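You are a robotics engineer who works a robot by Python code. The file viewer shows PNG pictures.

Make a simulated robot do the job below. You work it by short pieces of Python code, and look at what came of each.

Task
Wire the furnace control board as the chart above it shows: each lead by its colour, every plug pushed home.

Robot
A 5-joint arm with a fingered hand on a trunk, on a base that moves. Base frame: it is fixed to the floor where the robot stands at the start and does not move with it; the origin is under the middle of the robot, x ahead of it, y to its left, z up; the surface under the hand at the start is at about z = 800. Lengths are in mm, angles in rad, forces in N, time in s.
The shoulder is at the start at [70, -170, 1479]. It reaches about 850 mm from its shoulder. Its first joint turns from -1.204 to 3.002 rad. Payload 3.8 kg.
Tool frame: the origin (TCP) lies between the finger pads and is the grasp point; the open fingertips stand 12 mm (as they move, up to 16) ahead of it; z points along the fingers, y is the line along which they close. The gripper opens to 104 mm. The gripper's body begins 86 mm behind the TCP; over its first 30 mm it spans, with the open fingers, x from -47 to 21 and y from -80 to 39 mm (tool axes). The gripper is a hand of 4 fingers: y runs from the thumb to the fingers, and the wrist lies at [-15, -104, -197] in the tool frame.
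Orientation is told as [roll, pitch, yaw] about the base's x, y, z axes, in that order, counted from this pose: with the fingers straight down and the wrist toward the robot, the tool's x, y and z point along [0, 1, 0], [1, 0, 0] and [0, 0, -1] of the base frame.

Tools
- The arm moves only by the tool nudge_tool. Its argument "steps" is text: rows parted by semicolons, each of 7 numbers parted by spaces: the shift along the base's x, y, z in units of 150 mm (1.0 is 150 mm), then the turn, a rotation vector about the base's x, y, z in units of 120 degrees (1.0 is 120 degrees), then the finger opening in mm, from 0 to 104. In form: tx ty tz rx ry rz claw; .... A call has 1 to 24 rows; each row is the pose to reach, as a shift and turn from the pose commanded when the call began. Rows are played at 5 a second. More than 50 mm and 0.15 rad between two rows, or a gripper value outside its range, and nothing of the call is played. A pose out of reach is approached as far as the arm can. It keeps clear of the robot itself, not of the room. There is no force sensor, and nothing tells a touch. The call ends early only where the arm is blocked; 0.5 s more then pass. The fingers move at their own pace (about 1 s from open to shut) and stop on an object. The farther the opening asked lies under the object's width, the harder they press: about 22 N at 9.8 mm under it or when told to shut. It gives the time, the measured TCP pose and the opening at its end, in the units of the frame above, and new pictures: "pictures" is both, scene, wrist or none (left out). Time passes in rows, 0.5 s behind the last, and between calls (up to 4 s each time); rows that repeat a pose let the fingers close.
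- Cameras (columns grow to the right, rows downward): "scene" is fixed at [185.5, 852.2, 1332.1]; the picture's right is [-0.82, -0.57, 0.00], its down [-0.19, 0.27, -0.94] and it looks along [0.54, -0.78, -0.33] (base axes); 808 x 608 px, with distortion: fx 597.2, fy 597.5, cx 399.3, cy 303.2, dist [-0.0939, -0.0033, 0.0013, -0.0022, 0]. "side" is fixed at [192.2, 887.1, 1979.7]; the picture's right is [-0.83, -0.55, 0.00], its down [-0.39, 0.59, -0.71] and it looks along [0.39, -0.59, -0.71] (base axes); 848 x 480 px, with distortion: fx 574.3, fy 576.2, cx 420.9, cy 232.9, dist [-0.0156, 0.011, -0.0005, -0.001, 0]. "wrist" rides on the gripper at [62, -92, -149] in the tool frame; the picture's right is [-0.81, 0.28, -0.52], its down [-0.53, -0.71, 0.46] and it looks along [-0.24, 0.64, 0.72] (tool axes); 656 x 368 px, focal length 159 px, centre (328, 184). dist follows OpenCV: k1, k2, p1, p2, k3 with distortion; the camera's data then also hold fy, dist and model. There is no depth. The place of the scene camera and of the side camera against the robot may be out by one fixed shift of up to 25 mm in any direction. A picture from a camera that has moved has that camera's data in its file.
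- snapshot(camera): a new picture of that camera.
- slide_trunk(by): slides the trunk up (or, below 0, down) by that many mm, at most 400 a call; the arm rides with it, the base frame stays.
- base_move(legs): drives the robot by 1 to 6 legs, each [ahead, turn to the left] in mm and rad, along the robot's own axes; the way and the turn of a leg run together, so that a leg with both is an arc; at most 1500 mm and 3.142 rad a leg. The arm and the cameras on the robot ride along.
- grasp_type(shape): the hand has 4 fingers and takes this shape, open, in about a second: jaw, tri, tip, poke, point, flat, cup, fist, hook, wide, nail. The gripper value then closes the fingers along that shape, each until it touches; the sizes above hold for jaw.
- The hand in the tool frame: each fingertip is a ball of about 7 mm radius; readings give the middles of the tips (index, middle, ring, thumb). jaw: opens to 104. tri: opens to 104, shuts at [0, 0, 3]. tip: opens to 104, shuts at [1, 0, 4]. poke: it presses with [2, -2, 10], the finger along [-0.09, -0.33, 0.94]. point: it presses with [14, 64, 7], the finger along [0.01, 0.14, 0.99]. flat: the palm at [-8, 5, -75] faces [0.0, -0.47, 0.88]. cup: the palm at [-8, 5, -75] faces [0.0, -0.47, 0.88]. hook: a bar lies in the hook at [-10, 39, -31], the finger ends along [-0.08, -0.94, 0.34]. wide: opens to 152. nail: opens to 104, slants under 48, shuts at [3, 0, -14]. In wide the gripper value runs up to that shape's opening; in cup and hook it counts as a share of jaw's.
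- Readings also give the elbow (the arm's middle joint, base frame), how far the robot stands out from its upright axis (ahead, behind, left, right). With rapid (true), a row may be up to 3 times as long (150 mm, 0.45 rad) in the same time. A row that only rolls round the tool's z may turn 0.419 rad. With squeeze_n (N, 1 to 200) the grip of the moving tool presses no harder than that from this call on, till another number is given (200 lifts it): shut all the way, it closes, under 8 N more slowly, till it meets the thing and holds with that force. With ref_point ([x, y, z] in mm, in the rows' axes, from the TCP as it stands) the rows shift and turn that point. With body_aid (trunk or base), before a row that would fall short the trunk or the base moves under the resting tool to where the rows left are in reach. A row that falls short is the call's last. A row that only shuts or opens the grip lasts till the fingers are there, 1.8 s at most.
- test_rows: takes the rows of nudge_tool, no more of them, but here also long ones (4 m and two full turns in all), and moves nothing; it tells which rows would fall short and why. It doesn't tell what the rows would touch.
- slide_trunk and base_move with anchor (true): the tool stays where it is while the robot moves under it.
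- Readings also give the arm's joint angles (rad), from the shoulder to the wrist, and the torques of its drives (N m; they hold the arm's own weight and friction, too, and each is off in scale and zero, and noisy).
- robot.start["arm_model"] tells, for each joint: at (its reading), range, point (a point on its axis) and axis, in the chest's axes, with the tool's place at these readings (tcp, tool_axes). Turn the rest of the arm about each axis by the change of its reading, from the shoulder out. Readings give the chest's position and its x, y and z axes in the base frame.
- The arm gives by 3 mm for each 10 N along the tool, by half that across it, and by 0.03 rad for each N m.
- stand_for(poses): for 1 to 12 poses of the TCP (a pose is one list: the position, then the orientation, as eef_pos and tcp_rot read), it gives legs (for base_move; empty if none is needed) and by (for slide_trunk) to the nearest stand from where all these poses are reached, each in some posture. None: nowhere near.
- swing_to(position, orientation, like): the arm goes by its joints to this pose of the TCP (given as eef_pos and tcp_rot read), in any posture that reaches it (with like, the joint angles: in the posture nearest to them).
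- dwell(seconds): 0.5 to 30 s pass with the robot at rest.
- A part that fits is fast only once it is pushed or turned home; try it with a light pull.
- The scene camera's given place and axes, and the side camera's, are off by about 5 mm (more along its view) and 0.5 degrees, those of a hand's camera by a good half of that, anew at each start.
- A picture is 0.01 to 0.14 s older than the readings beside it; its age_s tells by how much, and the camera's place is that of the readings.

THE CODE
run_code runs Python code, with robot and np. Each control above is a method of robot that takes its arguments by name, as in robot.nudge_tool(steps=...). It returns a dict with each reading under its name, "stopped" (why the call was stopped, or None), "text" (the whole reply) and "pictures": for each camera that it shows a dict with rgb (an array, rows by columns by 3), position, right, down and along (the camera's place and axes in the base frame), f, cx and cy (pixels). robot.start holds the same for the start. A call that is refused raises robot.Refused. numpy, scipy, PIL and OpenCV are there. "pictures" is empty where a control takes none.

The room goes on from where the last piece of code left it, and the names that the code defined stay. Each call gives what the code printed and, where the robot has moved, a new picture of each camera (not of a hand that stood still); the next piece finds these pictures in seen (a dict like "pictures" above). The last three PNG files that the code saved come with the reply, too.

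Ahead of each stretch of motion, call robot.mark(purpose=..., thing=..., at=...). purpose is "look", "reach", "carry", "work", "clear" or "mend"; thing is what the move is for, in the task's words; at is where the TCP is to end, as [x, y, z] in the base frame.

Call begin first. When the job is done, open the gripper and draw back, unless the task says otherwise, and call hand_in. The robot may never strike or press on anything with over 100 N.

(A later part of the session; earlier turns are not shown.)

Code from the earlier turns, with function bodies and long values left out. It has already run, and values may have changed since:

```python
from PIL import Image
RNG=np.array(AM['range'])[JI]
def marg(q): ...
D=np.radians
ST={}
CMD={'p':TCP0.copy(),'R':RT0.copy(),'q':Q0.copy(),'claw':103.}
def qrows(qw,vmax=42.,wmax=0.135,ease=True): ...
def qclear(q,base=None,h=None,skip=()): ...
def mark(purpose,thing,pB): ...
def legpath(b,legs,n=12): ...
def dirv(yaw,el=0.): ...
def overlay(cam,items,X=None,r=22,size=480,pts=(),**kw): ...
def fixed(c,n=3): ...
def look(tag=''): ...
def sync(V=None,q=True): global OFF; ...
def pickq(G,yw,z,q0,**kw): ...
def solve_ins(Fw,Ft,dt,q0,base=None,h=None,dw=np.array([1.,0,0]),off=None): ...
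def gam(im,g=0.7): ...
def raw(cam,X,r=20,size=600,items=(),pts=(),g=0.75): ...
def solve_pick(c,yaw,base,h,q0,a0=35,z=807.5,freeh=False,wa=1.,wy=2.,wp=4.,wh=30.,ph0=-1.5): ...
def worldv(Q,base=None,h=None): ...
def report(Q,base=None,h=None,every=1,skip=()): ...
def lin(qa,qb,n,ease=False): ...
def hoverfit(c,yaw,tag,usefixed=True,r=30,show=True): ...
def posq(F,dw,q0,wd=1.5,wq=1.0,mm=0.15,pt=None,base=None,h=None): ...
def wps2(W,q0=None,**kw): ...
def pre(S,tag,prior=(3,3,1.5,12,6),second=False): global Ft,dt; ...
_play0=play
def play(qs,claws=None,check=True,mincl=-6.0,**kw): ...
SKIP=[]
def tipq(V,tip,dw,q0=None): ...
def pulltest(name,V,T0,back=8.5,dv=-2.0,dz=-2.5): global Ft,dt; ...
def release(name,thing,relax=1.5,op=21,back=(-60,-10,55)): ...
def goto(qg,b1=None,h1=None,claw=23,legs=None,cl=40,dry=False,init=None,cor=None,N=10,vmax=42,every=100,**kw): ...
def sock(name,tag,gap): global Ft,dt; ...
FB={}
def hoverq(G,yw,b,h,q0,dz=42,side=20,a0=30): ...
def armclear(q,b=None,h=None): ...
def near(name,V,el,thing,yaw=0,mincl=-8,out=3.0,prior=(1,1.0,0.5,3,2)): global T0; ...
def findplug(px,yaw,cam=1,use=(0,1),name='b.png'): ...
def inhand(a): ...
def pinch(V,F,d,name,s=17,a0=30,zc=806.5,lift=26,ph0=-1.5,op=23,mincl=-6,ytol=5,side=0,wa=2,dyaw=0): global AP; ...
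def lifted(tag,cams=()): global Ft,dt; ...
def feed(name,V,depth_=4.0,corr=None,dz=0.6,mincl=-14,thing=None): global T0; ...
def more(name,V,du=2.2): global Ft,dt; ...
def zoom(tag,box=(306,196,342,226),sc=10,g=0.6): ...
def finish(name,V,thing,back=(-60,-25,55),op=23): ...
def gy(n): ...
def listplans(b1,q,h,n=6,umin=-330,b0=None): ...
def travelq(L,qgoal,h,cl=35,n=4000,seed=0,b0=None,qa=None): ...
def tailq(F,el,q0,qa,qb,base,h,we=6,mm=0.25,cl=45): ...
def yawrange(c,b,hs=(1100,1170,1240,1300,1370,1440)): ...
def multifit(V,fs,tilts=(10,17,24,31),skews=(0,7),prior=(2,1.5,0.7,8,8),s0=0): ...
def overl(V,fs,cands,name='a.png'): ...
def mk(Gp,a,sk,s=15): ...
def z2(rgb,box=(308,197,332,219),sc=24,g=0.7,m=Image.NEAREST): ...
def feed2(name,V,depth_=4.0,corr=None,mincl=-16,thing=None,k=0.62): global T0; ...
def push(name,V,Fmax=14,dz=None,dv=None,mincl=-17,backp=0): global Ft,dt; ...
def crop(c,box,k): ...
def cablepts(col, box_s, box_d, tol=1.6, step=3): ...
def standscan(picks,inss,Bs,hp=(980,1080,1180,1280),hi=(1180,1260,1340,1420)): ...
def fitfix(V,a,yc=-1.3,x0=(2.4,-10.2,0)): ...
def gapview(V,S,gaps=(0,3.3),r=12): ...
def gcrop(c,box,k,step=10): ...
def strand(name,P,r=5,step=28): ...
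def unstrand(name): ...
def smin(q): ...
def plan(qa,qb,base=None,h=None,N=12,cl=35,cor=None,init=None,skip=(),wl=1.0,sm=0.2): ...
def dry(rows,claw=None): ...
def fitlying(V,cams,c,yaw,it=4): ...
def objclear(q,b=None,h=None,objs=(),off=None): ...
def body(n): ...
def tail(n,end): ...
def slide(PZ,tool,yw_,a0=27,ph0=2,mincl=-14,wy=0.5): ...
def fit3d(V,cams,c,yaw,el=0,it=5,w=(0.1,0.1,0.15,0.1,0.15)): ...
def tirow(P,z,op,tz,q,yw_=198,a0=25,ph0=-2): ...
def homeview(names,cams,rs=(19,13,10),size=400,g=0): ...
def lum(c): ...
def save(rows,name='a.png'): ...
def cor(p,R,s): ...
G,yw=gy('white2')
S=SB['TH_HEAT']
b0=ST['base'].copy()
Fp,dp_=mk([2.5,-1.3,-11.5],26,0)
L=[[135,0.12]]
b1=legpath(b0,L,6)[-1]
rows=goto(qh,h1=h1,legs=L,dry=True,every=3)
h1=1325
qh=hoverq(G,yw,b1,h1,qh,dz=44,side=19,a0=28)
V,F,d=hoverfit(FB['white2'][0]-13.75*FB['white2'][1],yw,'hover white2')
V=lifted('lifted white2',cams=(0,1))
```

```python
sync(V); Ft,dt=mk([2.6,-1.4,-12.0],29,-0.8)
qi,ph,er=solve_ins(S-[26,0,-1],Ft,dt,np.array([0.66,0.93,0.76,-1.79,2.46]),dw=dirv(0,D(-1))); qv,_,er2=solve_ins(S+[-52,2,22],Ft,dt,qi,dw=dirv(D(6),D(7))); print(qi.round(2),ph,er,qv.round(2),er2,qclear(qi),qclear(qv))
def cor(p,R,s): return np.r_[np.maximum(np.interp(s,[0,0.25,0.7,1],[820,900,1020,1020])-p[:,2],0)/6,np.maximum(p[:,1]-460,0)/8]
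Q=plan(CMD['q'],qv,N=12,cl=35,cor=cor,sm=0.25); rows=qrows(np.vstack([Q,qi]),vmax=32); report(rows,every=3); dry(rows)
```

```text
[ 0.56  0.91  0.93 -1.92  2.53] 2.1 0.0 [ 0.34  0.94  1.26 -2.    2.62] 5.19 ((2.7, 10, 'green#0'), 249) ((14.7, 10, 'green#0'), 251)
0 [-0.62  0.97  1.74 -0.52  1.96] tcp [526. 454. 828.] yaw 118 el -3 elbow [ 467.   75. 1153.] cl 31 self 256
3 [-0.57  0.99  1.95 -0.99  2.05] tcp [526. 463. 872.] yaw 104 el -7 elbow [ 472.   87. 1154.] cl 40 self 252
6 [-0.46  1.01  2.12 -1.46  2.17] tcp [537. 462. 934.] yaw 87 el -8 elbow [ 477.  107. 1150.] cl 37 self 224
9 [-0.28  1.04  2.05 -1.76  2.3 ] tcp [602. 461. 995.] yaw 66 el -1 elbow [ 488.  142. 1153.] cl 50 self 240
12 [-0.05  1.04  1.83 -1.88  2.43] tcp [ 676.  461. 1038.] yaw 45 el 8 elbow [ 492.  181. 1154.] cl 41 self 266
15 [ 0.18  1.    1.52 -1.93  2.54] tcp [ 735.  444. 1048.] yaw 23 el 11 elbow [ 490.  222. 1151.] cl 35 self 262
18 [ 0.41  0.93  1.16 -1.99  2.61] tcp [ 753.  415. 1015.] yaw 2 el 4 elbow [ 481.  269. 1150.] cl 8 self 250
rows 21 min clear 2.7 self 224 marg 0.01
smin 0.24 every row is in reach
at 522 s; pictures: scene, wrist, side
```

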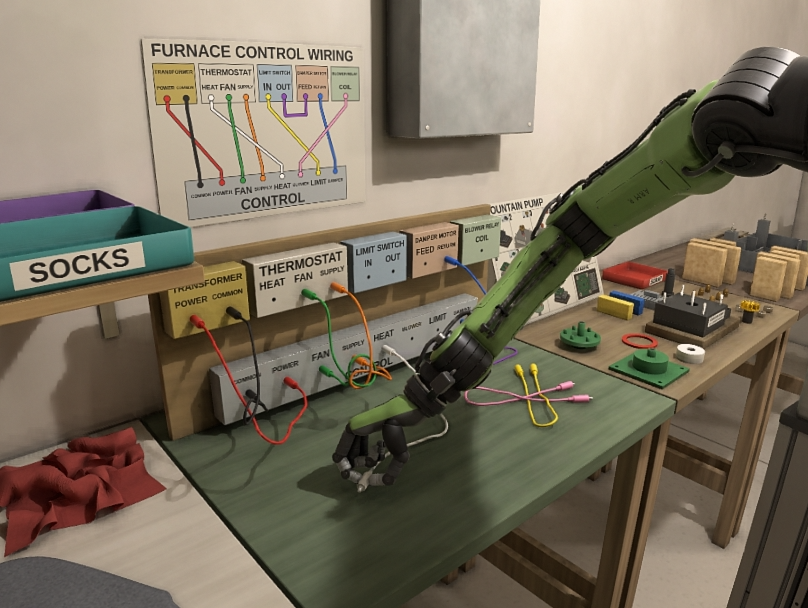

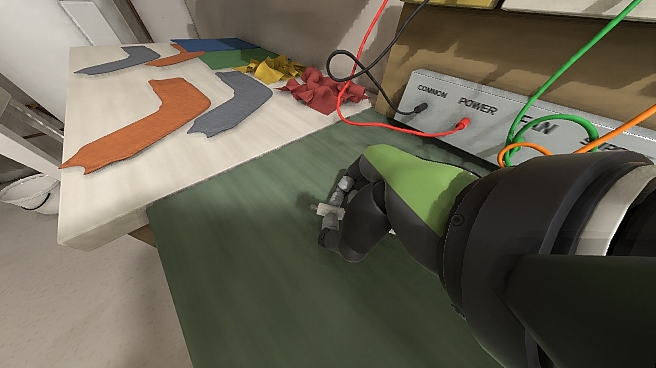

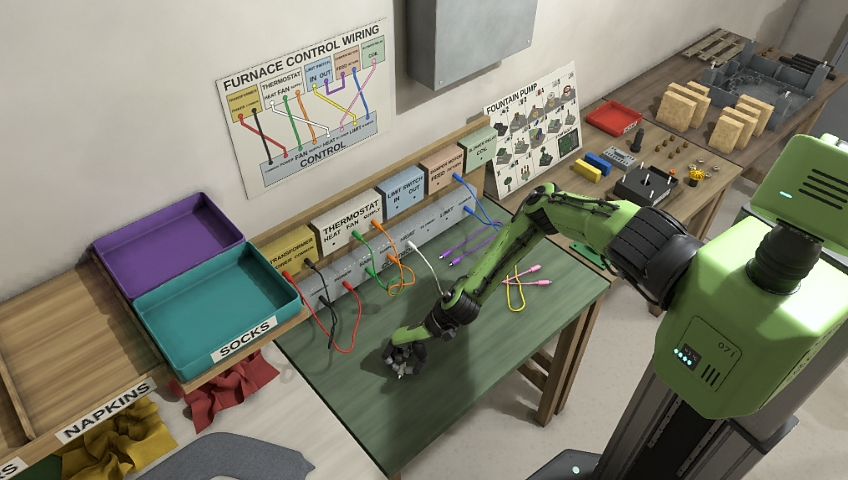

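```python
import inspect
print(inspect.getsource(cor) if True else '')
print(CMD['q'].round(2),ST['p'].round(1),S,Ft.round(2),dt.round(3))
print('qv',qv.round(2),'qi',qi.round(2))
report(np.array(rows),every=2)
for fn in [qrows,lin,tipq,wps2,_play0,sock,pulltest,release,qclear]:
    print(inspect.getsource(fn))
```

```text
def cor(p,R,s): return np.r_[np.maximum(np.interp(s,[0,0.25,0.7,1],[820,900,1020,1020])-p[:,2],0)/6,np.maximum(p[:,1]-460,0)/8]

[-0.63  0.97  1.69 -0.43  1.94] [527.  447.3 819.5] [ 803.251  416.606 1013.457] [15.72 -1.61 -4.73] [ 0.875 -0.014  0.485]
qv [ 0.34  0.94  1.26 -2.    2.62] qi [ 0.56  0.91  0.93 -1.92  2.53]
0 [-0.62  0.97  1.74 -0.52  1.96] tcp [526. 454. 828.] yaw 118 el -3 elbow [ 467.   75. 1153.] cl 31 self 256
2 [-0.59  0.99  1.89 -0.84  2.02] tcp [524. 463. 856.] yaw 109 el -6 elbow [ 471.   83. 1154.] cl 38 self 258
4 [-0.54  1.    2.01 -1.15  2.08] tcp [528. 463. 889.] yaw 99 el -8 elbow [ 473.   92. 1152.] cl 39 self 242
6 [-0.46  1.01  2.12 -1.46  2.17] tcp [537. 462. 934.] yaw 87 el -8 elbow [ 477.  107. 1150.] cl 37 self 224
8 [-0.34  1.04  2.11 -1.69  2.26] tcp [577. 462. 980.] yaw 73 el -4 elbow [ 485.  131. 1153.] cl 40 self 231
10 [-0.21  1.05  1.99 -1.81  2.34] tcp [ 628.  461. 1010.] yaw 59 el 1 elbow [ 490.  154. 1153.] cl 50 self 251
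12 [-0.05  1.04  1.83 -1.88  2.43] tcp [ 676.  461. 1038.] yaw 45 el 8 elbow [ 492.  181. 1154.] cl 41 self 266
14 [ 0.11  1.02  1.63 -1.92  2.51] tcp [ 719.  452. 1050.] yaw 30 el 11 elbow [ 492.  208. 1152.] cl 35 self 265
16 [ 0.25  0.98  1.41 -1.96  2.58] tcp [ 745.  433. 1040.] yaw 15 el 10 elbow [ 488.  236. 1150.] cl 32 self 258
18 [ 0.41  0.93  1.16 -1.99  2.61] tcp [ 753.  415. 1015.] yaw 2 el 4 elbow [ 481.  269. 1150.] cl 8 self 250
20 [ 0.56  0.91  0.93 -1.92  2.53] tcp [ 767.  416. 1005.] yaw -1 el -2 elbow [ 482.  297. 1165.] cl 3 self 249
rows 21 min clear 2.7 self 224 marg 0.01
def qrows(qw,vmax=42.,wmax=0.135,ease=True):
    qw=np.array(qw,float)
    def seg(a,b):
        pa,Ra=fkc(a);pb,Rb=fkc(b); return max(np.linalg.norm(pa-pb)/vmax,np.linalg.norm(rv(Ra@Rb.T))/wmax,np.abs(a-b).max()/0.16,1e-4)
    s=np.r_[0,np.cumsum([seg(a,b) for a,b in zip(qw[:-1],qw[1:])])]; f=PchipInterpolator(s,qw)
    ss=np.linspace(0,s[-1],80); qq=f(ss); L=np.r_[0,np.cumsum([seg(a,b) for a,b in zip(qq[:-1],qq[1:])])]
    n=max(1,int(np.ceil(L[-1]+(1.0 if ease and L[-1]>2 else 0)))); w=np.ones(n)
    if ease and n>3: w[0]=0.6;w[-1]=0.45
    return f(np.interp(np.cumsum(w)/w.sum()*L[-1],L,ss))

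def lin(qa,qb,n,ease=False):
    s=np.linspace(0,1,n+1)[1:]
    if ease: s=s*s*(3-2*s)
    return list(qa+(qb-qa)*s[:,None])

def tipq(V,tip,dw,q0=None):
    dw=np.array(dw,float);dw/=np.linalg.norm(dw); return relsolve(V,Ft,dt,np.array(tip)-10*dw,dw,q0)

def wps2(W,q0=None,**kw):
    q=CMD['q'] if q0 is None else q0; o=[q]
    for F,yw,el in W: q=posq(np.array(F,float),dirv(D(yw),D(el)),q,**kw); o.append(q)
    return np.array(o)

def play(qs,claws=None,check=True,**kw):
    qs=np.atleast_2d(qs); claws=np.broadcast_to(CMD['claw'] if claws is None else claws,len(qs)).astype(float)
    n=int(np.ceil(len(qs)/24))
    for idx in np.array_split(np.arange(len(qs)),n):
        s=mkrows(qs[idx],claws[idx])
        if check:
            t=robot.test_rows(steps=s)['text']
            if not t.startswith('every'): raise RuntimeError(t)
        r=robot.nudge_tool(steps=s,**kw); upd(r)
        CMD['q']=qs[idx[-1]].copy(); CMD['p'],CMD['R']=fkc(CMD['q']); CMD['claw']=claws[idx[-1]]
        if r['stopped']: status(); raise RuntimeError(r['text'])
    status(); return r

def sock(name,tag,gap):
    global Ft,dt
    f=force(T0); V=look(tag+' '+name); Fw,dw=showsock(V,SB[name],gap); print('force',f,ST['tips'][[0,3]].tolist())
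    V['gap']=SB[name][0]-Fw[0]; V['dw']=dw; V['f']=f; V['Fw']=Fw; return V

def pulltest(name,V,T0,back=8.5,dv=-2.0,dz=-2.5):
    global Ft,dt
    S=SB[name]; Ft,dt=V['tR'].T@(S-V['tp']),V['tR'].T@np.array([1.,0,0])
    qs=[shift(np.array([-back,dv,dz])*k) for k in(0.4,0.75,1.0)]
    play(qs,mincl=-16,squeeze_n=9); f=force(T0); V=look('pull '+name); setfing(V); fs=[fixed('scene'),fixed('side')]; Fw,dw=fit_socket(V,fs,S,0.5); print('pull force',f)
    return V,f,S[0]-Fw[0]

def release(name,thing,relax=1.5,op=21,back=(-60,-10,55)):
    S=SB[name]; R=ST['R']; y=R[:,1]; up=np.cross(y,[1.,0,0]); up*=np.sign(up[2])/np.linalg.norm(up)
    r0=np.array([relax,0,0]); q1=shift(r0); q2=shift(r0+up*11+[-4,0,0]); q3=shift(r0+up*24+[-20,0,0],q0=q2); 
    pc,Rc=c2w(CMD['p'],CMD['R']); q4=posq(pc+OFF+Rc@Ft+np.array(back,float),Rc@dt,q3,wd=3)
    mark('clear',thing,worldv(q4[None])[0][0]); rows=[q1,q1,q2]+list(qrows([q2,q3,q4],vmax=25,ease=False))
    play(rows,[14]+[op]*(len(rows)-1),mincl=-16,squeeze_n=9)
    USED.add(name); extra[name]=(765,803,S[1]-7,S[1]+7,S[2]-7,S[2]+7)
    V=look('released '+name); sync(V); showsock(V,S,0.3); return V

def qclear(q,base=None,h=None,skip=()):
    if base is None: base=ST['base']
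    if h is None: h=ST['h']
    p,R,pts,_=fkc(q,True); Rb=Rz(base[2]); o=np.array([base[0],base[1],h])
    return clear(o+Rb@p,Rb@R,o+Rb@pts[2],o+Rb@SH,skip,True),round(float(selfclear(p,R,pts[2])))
at 522 s; pictures: none, as the robot has not moved
```

```python
for off,yw,el in [([-46,2,20],10,10),([-44,4,18],10,10),([-46,6,20],12,12)]:
    qv2=posq(S+np.array(off,float),dirv(D(yw),D(el)),qv); print(off,qv2.round(2),marg(qv2[None]).min().round(3),qclear(qv2))
print(qi.round(2),marg(qi[None]).min(), qclear(qi))
p,R,_,_,_=worldv(qi[None]); print(p[0]+R[0]@Ft-S,R[0]@dt,R[0][:,1])
print(RNG)
```

```text
[-46, 2, 20] [ 0.08  1.01  1.46 -1.86  2.75] 0.148 ((7.4, 10, 'green#0'), 263)
[-44, 4, 18] [ 0.11  1.    1.44 -1.86  2.73] 0.148 ((6.3, 10, 'green#0'), 261)
[-46, 6, 20] [ 0.11  1.    1.45 -1.86  2.73] 0.149 ((8.7, 10, 'green#0'), 262)
[ 0.56  0.91  0.93 -1.92  2.53] 0.0872159356436597 ((2.7, 10, 'green#0'), 249)
[-24.65    0.89    2.751] [ 1.    -0.    -0.017] [-0.015 -0.999 -0.036]
[[-1.152  2.967]
 [-0.401  2.566]
 [ 0.035  2.513]
 [-2.007  2.007]
 [-3.002  3.002]]
at 522 s; pictures: none, as the robot has not moved
```

```python
def dinfo(q):
    p,R,_,_,_=worldv(q[None]); d=R[0]@dt
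    return (p[0]+R[0]@Ft-S).round(1),'yaw %.0f el %.0f'%(np.degrees(np.arctan2(d[1],d[0])),np.degrees(np.arcsin(d[2]))),'roll %.0f'%np.degrees(np.arctan2(-R[0][2,1],-R[0][1,1]))
for off,yw,el in [([-46,2,20],10,10),([-46,4,18],12,10),([-46,6,18],12,12),([-48,8,18],14,8)]:
    qv2,ph,e=solve_ins(S+np.array(off,float),Ft,dt,qv,dw=dirv(D(yw),D(el))); print(off,qv2.round(2),ph,e,marg(qv2[None]).min().round(3),qclear(qv2),dinfo(qv2))
qv2=posq(S+np.array([-46,4,18.]),dirv(D(10),D(10)),qv,wd=20,mm=0.08); print(qv2.round(2),dinfo(qv2),qclear(qv2))
```

```text
[-46, 2, 20] [ 0.27  0.96  1.32 -1.96  2.63] -1.7 0.0 0.043 ((12.9, 10, 'green#0'), 254) (array([-44.7,   2.9,  21.7]), 'yaw 10 el 10', 'roll -2')
[-46, 4, 18] [ 0.25  0.96  1.33 -1.95  2.62] -2.2 0.0 0.06 ((11.7, 10, 'green#0'), 255) (array([-44.7,   4.9,  19.7]), 'yaw 12 el 10', 'roll -2')
[-46, 6, 18] [ 0.23  0.96  1.35 -1.93  2.66] -1.1 0.0 0.078 ((10.7, 10, 'green#0'), 255) (array([-44.7,   6.9,  19.7]), 'yaw 12 el 12', 'roll -1')
[-48, 8, 18] [ 0.26  0.96  1.33 -1.95  2.56] -3.3 0.0 0.057 ((14.9, 10, 'green#0'), 255) (array([-46.7,   8.9,  19.7]), 'yaw 14 el 8', 'roll -3')
[ 0.26  0.96  1.33 -1.95  2.65] (array([-44.7,   4.9,  19.6]), 'yaw 11 el 11', 'roll -1') ((10.6, 10, 'green#0'), 254)
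at 522 s; pictures: none, as the robot has not moved
```

```python
qv2=solve_ins(S+np.array([-46,5,18.]),Ft,dt,qv,dw=dirv(D(12),D(11)))[0]
Q=plan(CMD['q'],qv2,N=12,cl=35,cor=cor,sm=0.25)
rows=qrows(np.vstack([Q,qi]),vmax=40,wmax=0.13)
report(np.array(rows),every=3); dry(rows)
```

```text
0 [-0.62  0.97  1.74 -0.53  1.96] tcp [526. 454. 828.] yaw 118 el -3 elbow [ 467.   75. 1153.] cl 31 self 256
3 [-0.56  1.    1.95 -1.    2.05] tcp [526. 463. 873.] yaw 104 el -7 elbow [ 472.   87. 1154.] cl 40 self 252
6 [-0.46  1.01  2.12 -1.47  2.17] tcp [538. 462. 937.] yaw 87 el -8 elbow [ 478.  108. 1151.] cl 36 self 223
9 [-0.3   1.05  2.06 -1.77  2.3 ] tcp [603. 453. 992.] yaw 66 el -3 elbow [ 489.  139. 1156.] cl 49 self 240
12 [-0.13  1.06  1.84 -1.91  2.42] tcp [ 675.  435. 1025.] yaw 45 el 4 elbow [ 494.  168. 1158.] cl 43 self 267
15 [ 0.1   1.03  1.55 -1.95  2.55] tcp [ 733.  423. 1039.] yaw 24 el 11 elbow [ 492.  206. 1153.] cl 35 self 265
18 [ 0.38  0.93  1.16 -1.93  2.62] tcp [ 761.  417. 1010.] yaw 4 el 6 elbow [ 482.  264. 1149.] cl 4 self 250
rows 21 min clear 2.5 self 223 marg 0.06
smin 0.24 every row is in reach
at 522 s; pictures: scene, wrist, side
```

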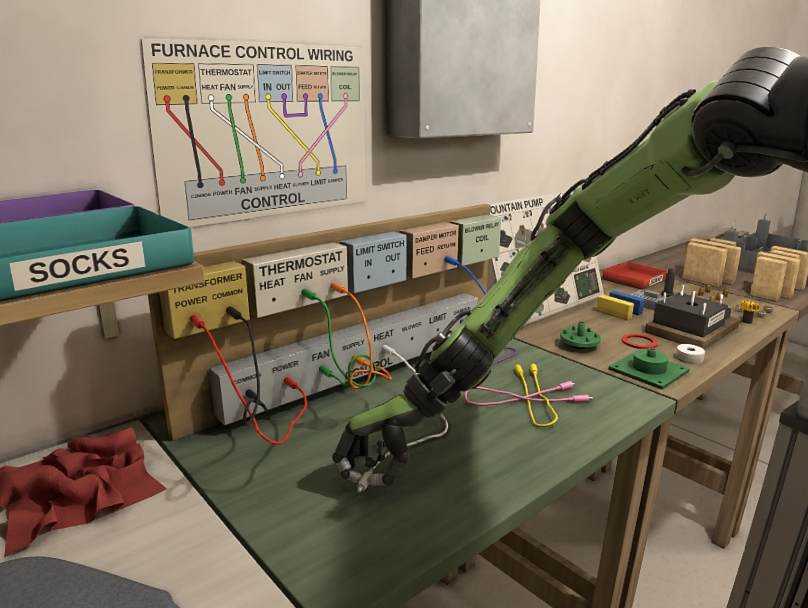

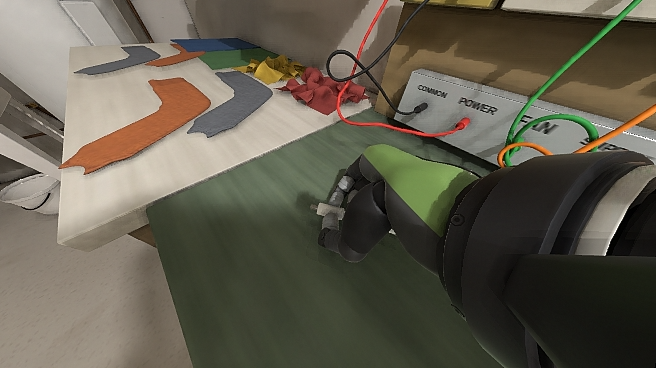

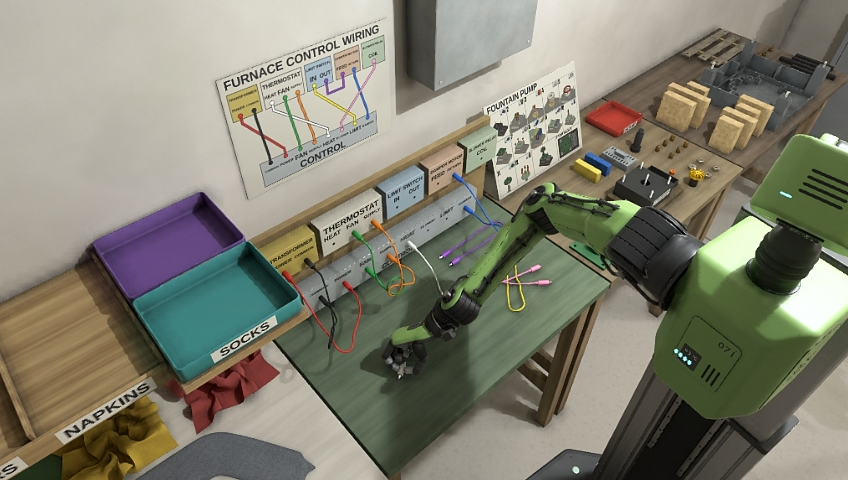

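```python
mark('carry','white lead: second plug to THERMOSTAT HEAT',S-[38,0,9])
play(rows,0,squeeze_n=12)
V=pre(S,'pre TH_HEAT',prior=(2,2,1,10,3),second=True)
```

```text
t 527.0 stop None | tcp [ 767.1  415.7 1002.5] meas-cmd [ 0.1 -0.8 -1.8] [ 0.002 -0.006  0.   ] open 6.6 | base [ 22.2 146.5  83. ] h 1325.4 | q [ 0.552  0.913  0.935 -1.918  2.538] dq [-0.004 -0.     0.005  0.002  0.005]
view 1 holes rms 0.02 dx [ 0.628 -0.661  0.569 -0.001 -0.001  0.   ] tcp [ 766.1  417.1 1001.9] vs reading [-1.   1.4 -0.6]
in hand: moved [ 1.1  1.7  0.3 -7.   0.8] sd [0.2 0.6 0.4 2.4 1.5] | s=-15 pt [ 2.8 -1.1 -9.9] tilt 22.0 skew -0.0
pinch at s=-16.0, plug axis 4.1 mm beyond the tips
pin tip - hole [-14.54   0.81   1.23] dir [ 0.994 -0.018  0.109] tips [[2.9, 8.9, -13.0], [3.9, -13.2, -15.3]] torque [ 7.63 16.01  3.2  -0.15  0.08]
at 530 s; pictures: scene, wrist, side, a.png
```

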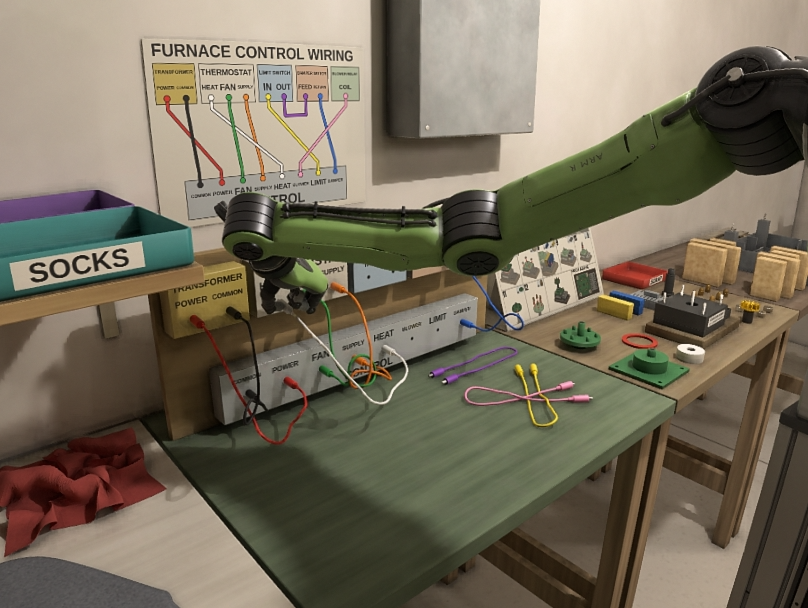

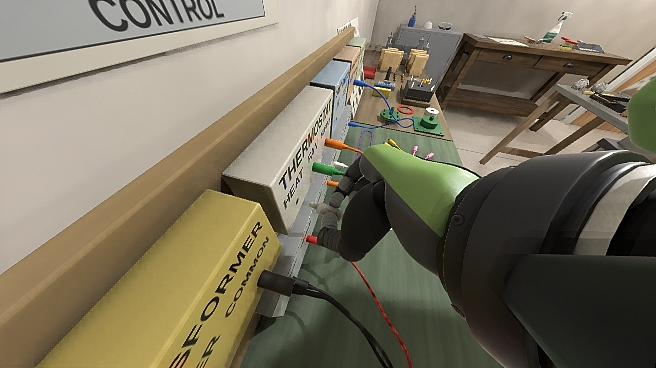

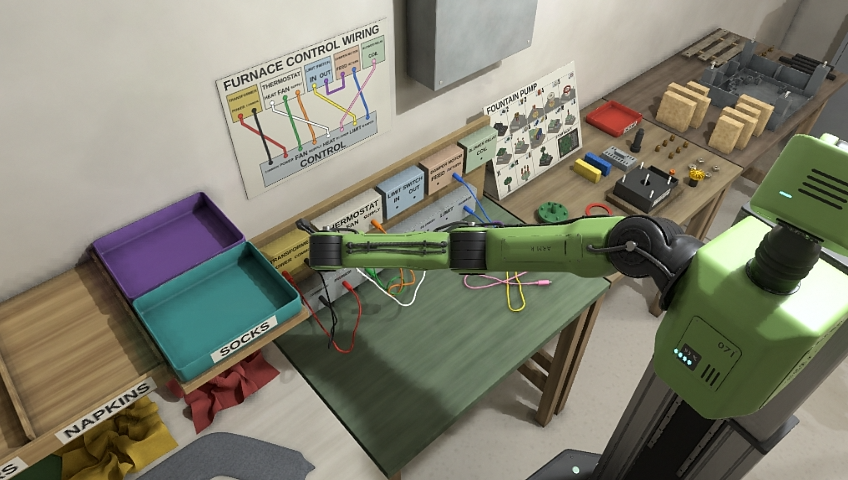

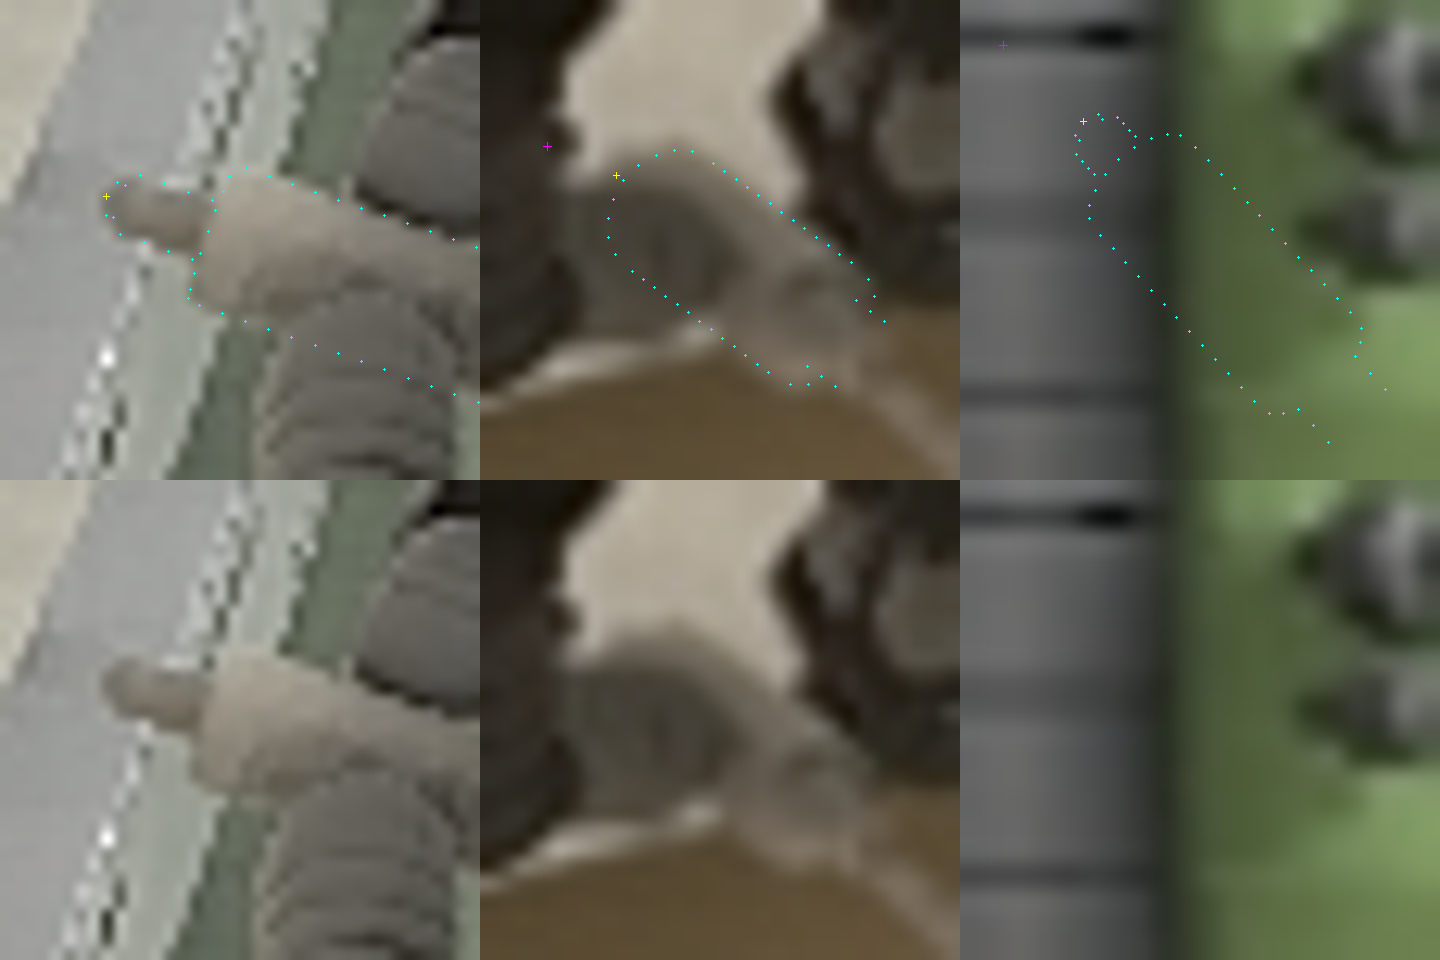

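```python
print(SKIP)
qb=tipq(V,S+[-3.5,0,0],dirv(D(0),D(4))); print(qb.round(2),qclear(qb),marg(qb[None]).min())
V=near('TH_HEAT',V,4,'white lead: plug into THERMOSTAT HEAT',yaw=0,mincl=-8,out=3.5)
```

```text
[]
[ 0.61  0.92  0.85 -1.87  2.47] ((1.4, 10, 'green#0'), 252) 0.13639871420716965
[ 0.61  0.92  0.85 -1.87  2.47] ((1.4, 10, 'green#0'), 252)
t 531.5 stop None | tcp [ 779.5  414.6 1000.5] meas-cmd [ 1.9 -0.9 -3.4] [-0.001 -0.001  0.001] open 6.5 | base [ 22.2 146.7  83. ] h 1325.3 | q [ 0.607  0.922  0.843 -1.864  2.471] dq [-0.001  0.001 -0.004  0.007  0.   ]
view 0 holes rms 0.00 dx [0. 0. 0. 0. 0. 0.] tcp [ 778.9  415.1 1002.1] vs reading [-0.6  0.5  1.6]
in hand: moved [-0.1  0.9 -0.3 -3.5 -0.7] sd [0.3 0.6 0.4 0.6 0.6] | s=-15 pt [ 2.3 -1.4 -9.2] tilt 18.5 skew -0.7
pinch at s=-15.9, plug axis 4.7 mm beyond the tips
pin tip - hole [-1.41 -0.23  1.17] dir [0.992 0.01  0.127] tips [[2.9, 8.9, -13.0], [3.0, -12.9, -14.9]] torque [ 7.91 16.19  3.5  -0.14  0.06]
holes []
at 531 s; pictures: scene, wrist, side, a.png
```

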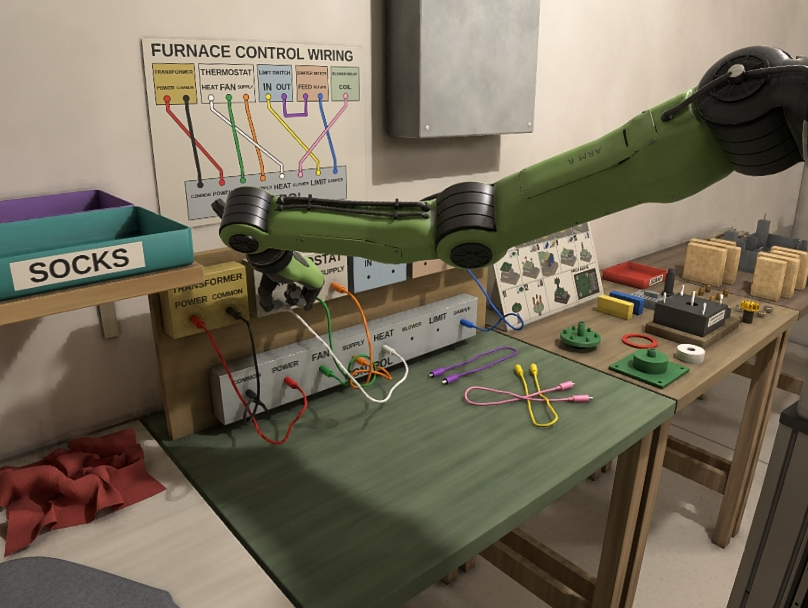

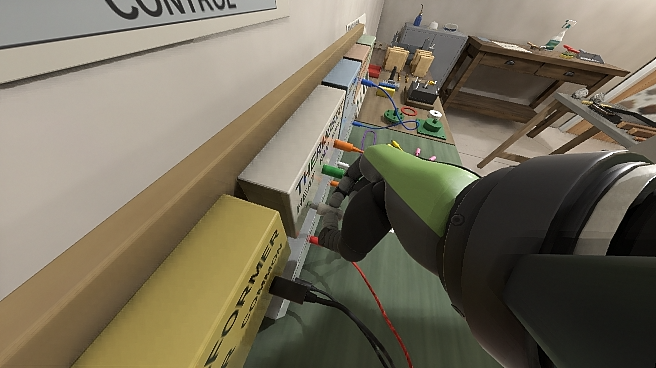

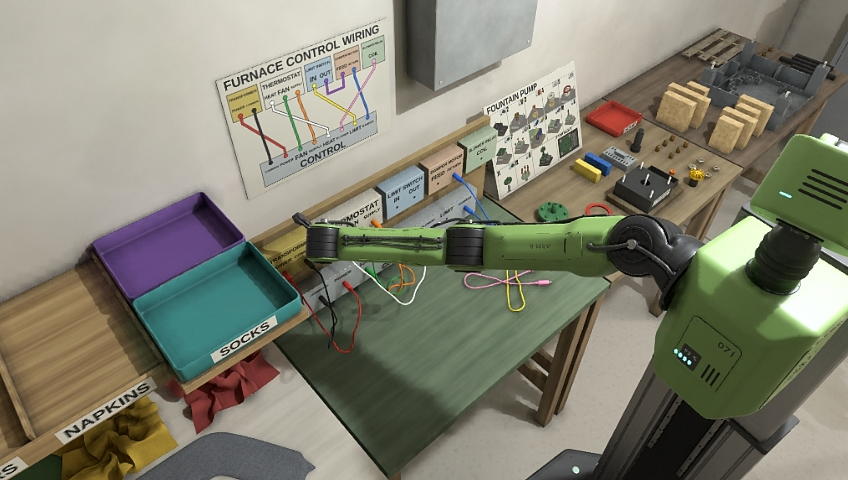

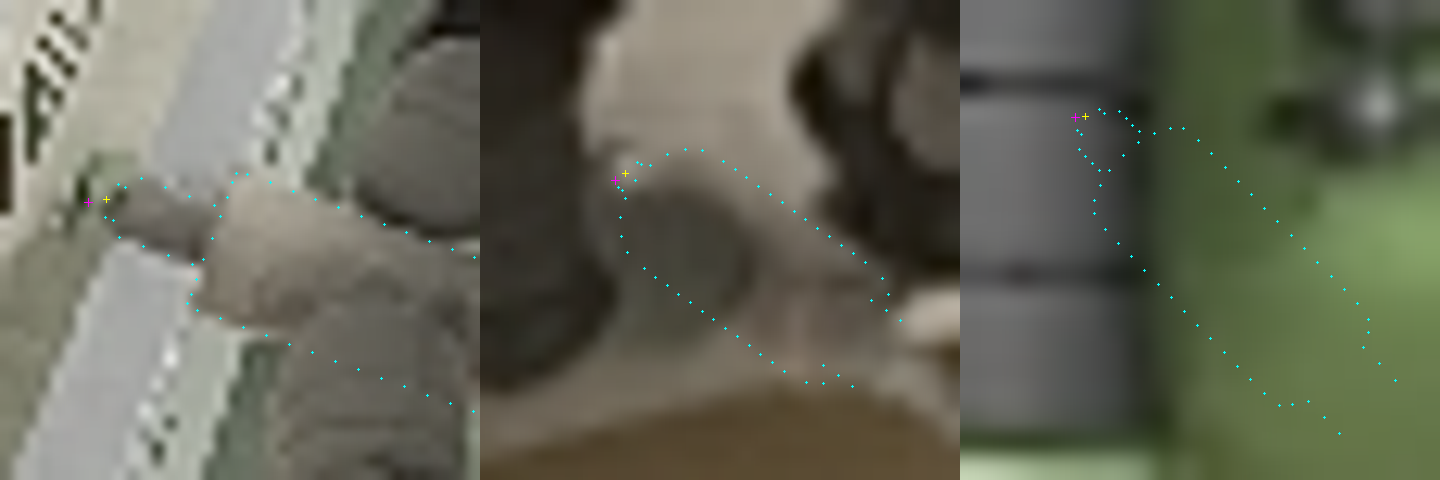

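```python
fs=[fixed('scene',6),fixed('side')]
Fw,dw=V['tp']+V['tR']@Ft,V['tR']@dt
def stretch(cam,X,r,lo=None,hi=None):
    c=dict(cam); a=cam['rgb'].astype(float); 
    c['rgb']=np.clip((a-lo)/(hi-lo),0,1)**0.8*255; c['rgb']=c['rgb'].astype(np.uint8); return c
cs=stretch(fs[0],Fw,14,15,150)
V1=look('near2 TH_HEAT')
save([[overlay(cs,[(Fw,dw)],X=Fw-10*dw,r=20,size=600,pts=[S]),overlay(cs,[],X=Fw-10*dw,r=20,size=600,pts=[])],[raw(V1['cam'],S,r=14,size=600,pts=[S],items=[(Fw,dw)]),raw(V1['cam'],S,r=14,size=600)]],'a.png')
```

```text
view 0 holes rms 0.00 dx [0. 0. 0. 0. 0. 0.] tcp [ 778.9  415.1 1002.1] vs reading [-0.6  0.5  1.6]
at 531 s; pictures: a.png
```

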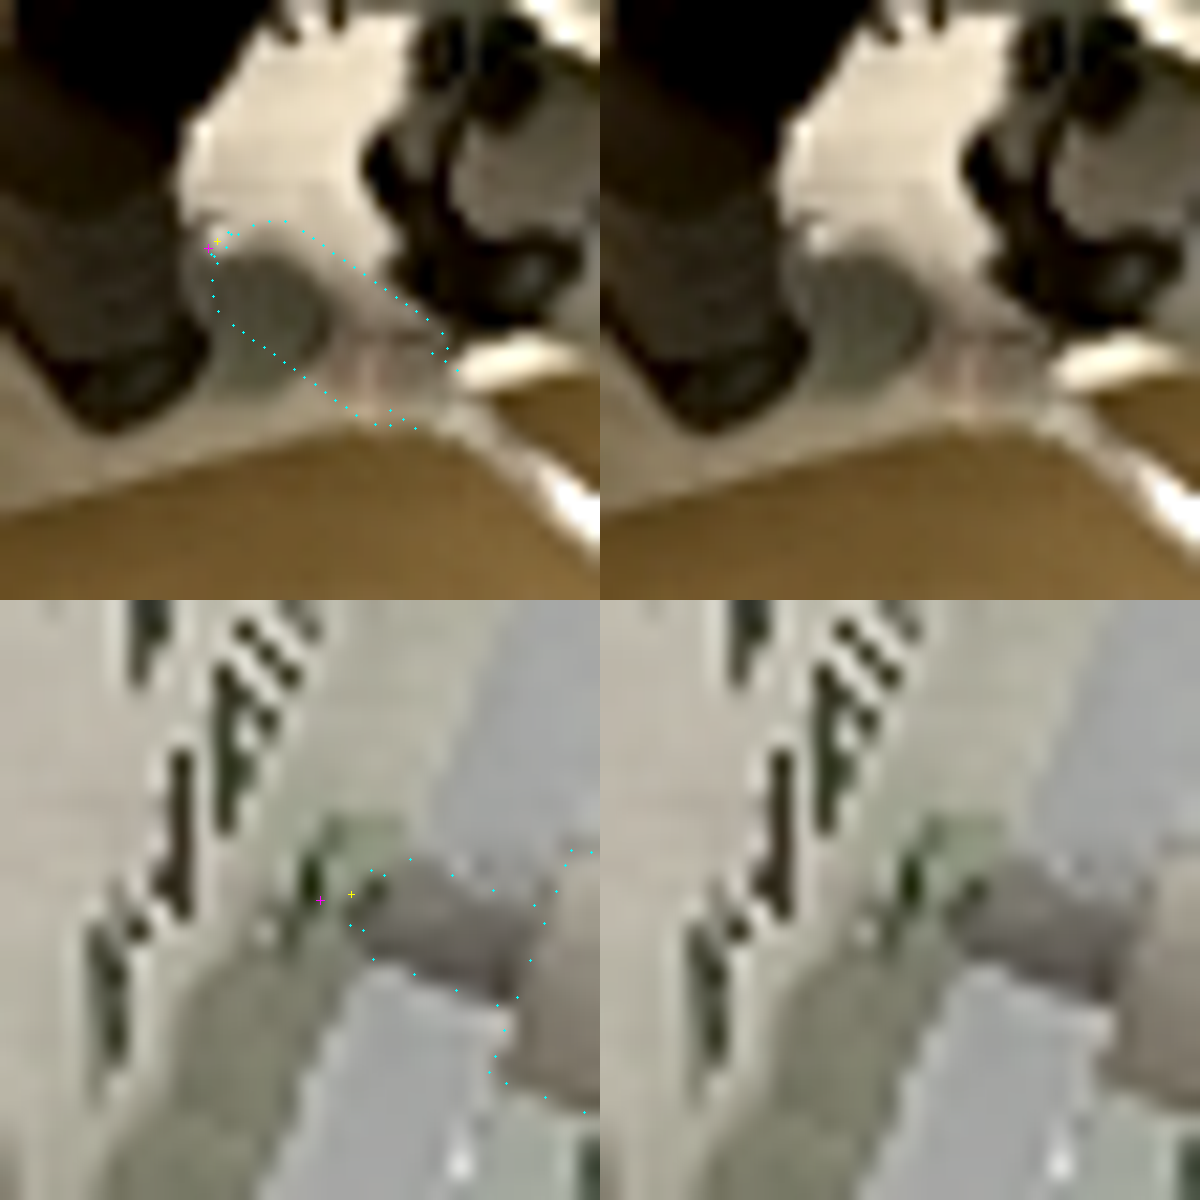

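```python
V=feed2('TH_HEAT',V,corr=[2.3,0.4,-1.0])
```

```text
t 532.7 stop None | tcp [ 784.9  415.6 1002.5] meas-cmd [ 0.2 -0.5 -3.5] [-0.002 -0.    -0.001] open 6.5 | base [ 21.5 146.4  83. ] h 1325.4 | q [ 0.63   0.927  0.81  -1.834  2.463] dq [-0.004 -0.     0.001  0.002  0.003]
view 0 holes rms 0.00 dx [0. 0. 0. 0. 0. 0.] tcp [ 783.2  416.7 1001.5] vs reading [-1.7  1.1 -1. ]
gap 6.0 yaw -4.4 pitch -3.0 [ 1.1 -0.1] sd [0.3 1.5 1.8]
camera to face 28 in tool [  4.8  -3.5 -11.9] [0.88 0.08 0.47]
force [ 3.3  1.4 -0.4] [[2.9, 8.9, -13.0], [3.0, -12.9, -14.9]]
at 533 s; pictures: scene, wrist, side, a.png
```

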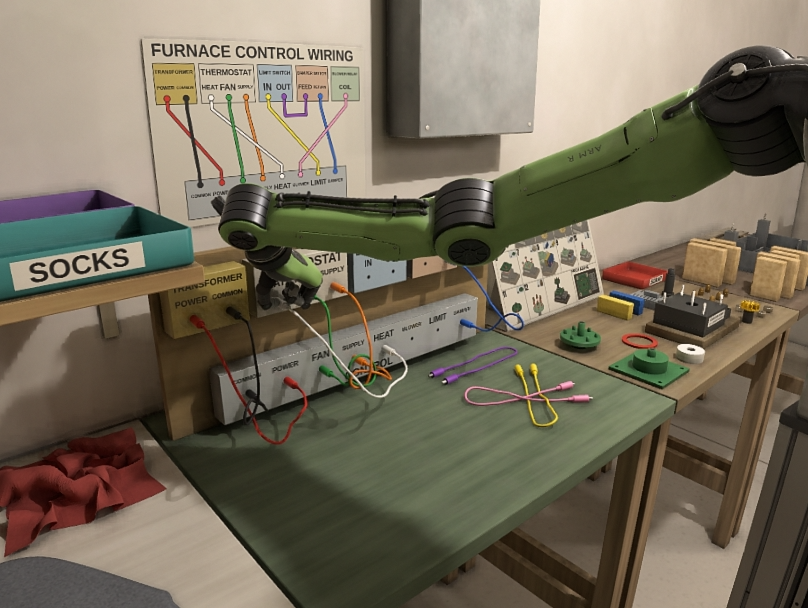

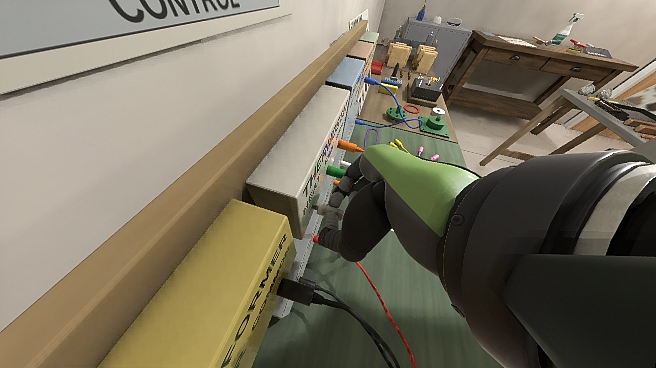

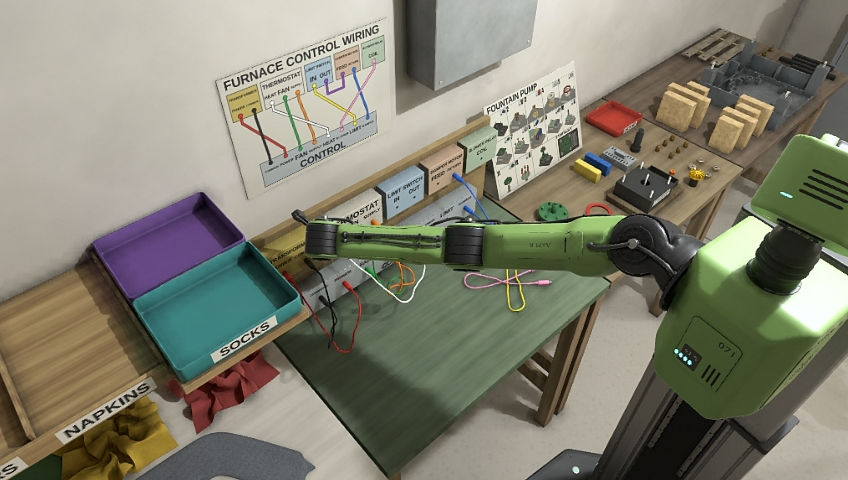

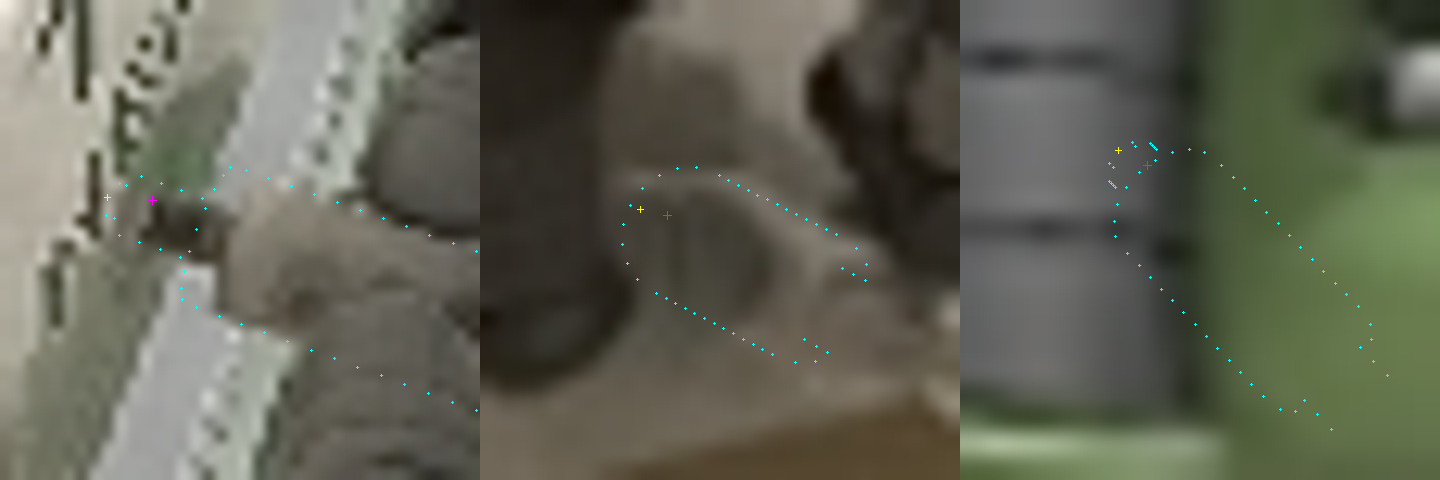

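```python
box=(295,190,345,230)
a=dict(V1['cam']);a['rgb']=gam(a['rgb'],0.65); b=dict(V['cam']); b['rgb']=gam(b['rgb'],0.65)
save([[gcrop(a,box,14,5),gcrop(b,box,14,5)]],'a.png')
fs=[fixed('scene',6),fixed('side')]
cs=stretch(fs[0],Fw,14,15,130)
save([[overlay(cs,[(S-[6.5,0,0],np.array([1.,0,0]))],X=S-[15,0,0],r=20,size=600,pts=[S]),overlay(cs,[],X=S-[15,0,0],r=20,size=600,pts=[])]],'b.png')
```

```text
at 533 s; pictures: a.png, b.png
```

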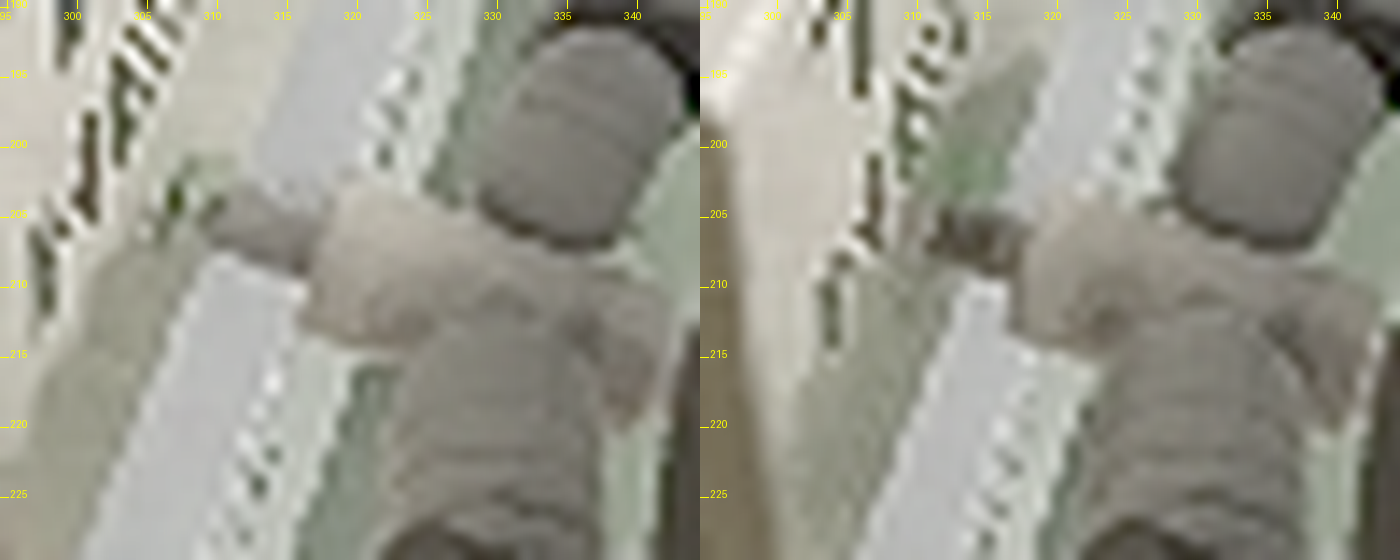

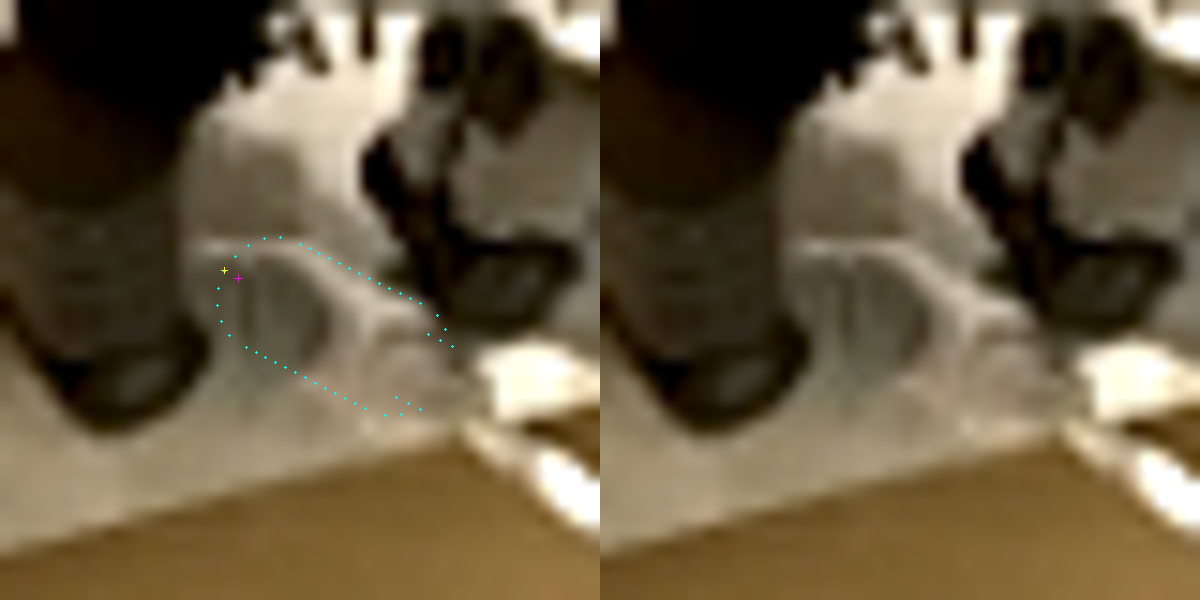

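```python
V['gap']=7.0; V['dw']=dirv(D(0.5),D(4.5)); V['Fw']=S-7.0*V['dw']
V=push('TH_HEAT',V,Fmax=14)
b=dict(V['cam']); b['rgb']=gam(b['rgb'],0.65)
save([[gcrop(b,box,14,5),np.array(Image.fromarray(gapview(V,S)).resize((560,560)))]],'b.png')
```

```text
push [12.9  0.7  4.1]
t 534.1 stop None | tcp [ 793.   415.9 1006. ] meas-cmd [-2.9 -0.5 -4. ] [-0.01  -0.    -0.002] open 4.8 | base [ 19.3 145.4  83. ] h 1323.7 | q [ 0.67   0.935  0.756 -1.789  2.447] dq [-0.012 -0.004  0.013 -0.011  0.007]
view 0 holes rms 0.00 dx [0. 0. 0. 0. 0. 0.] tcp [ 791.6  417.1 1007.6] vs reading [-1.4  1.2  1.6]
gap 1.8 yaw -6.5 pitch -8.2 [-0.8  0.4] sd [0.4 1.6 2.7]
camera to face 20 in tool [-0.7 -1.4 -9.8] [0.83 0.13 0.55]
force [19.4  2.1  1.6] [[2.0, 9.4, -11.1], [0.2, -12.0, -16.5]]
at 534 s; pictures: scene, wrist, side, a.png, b.png
```

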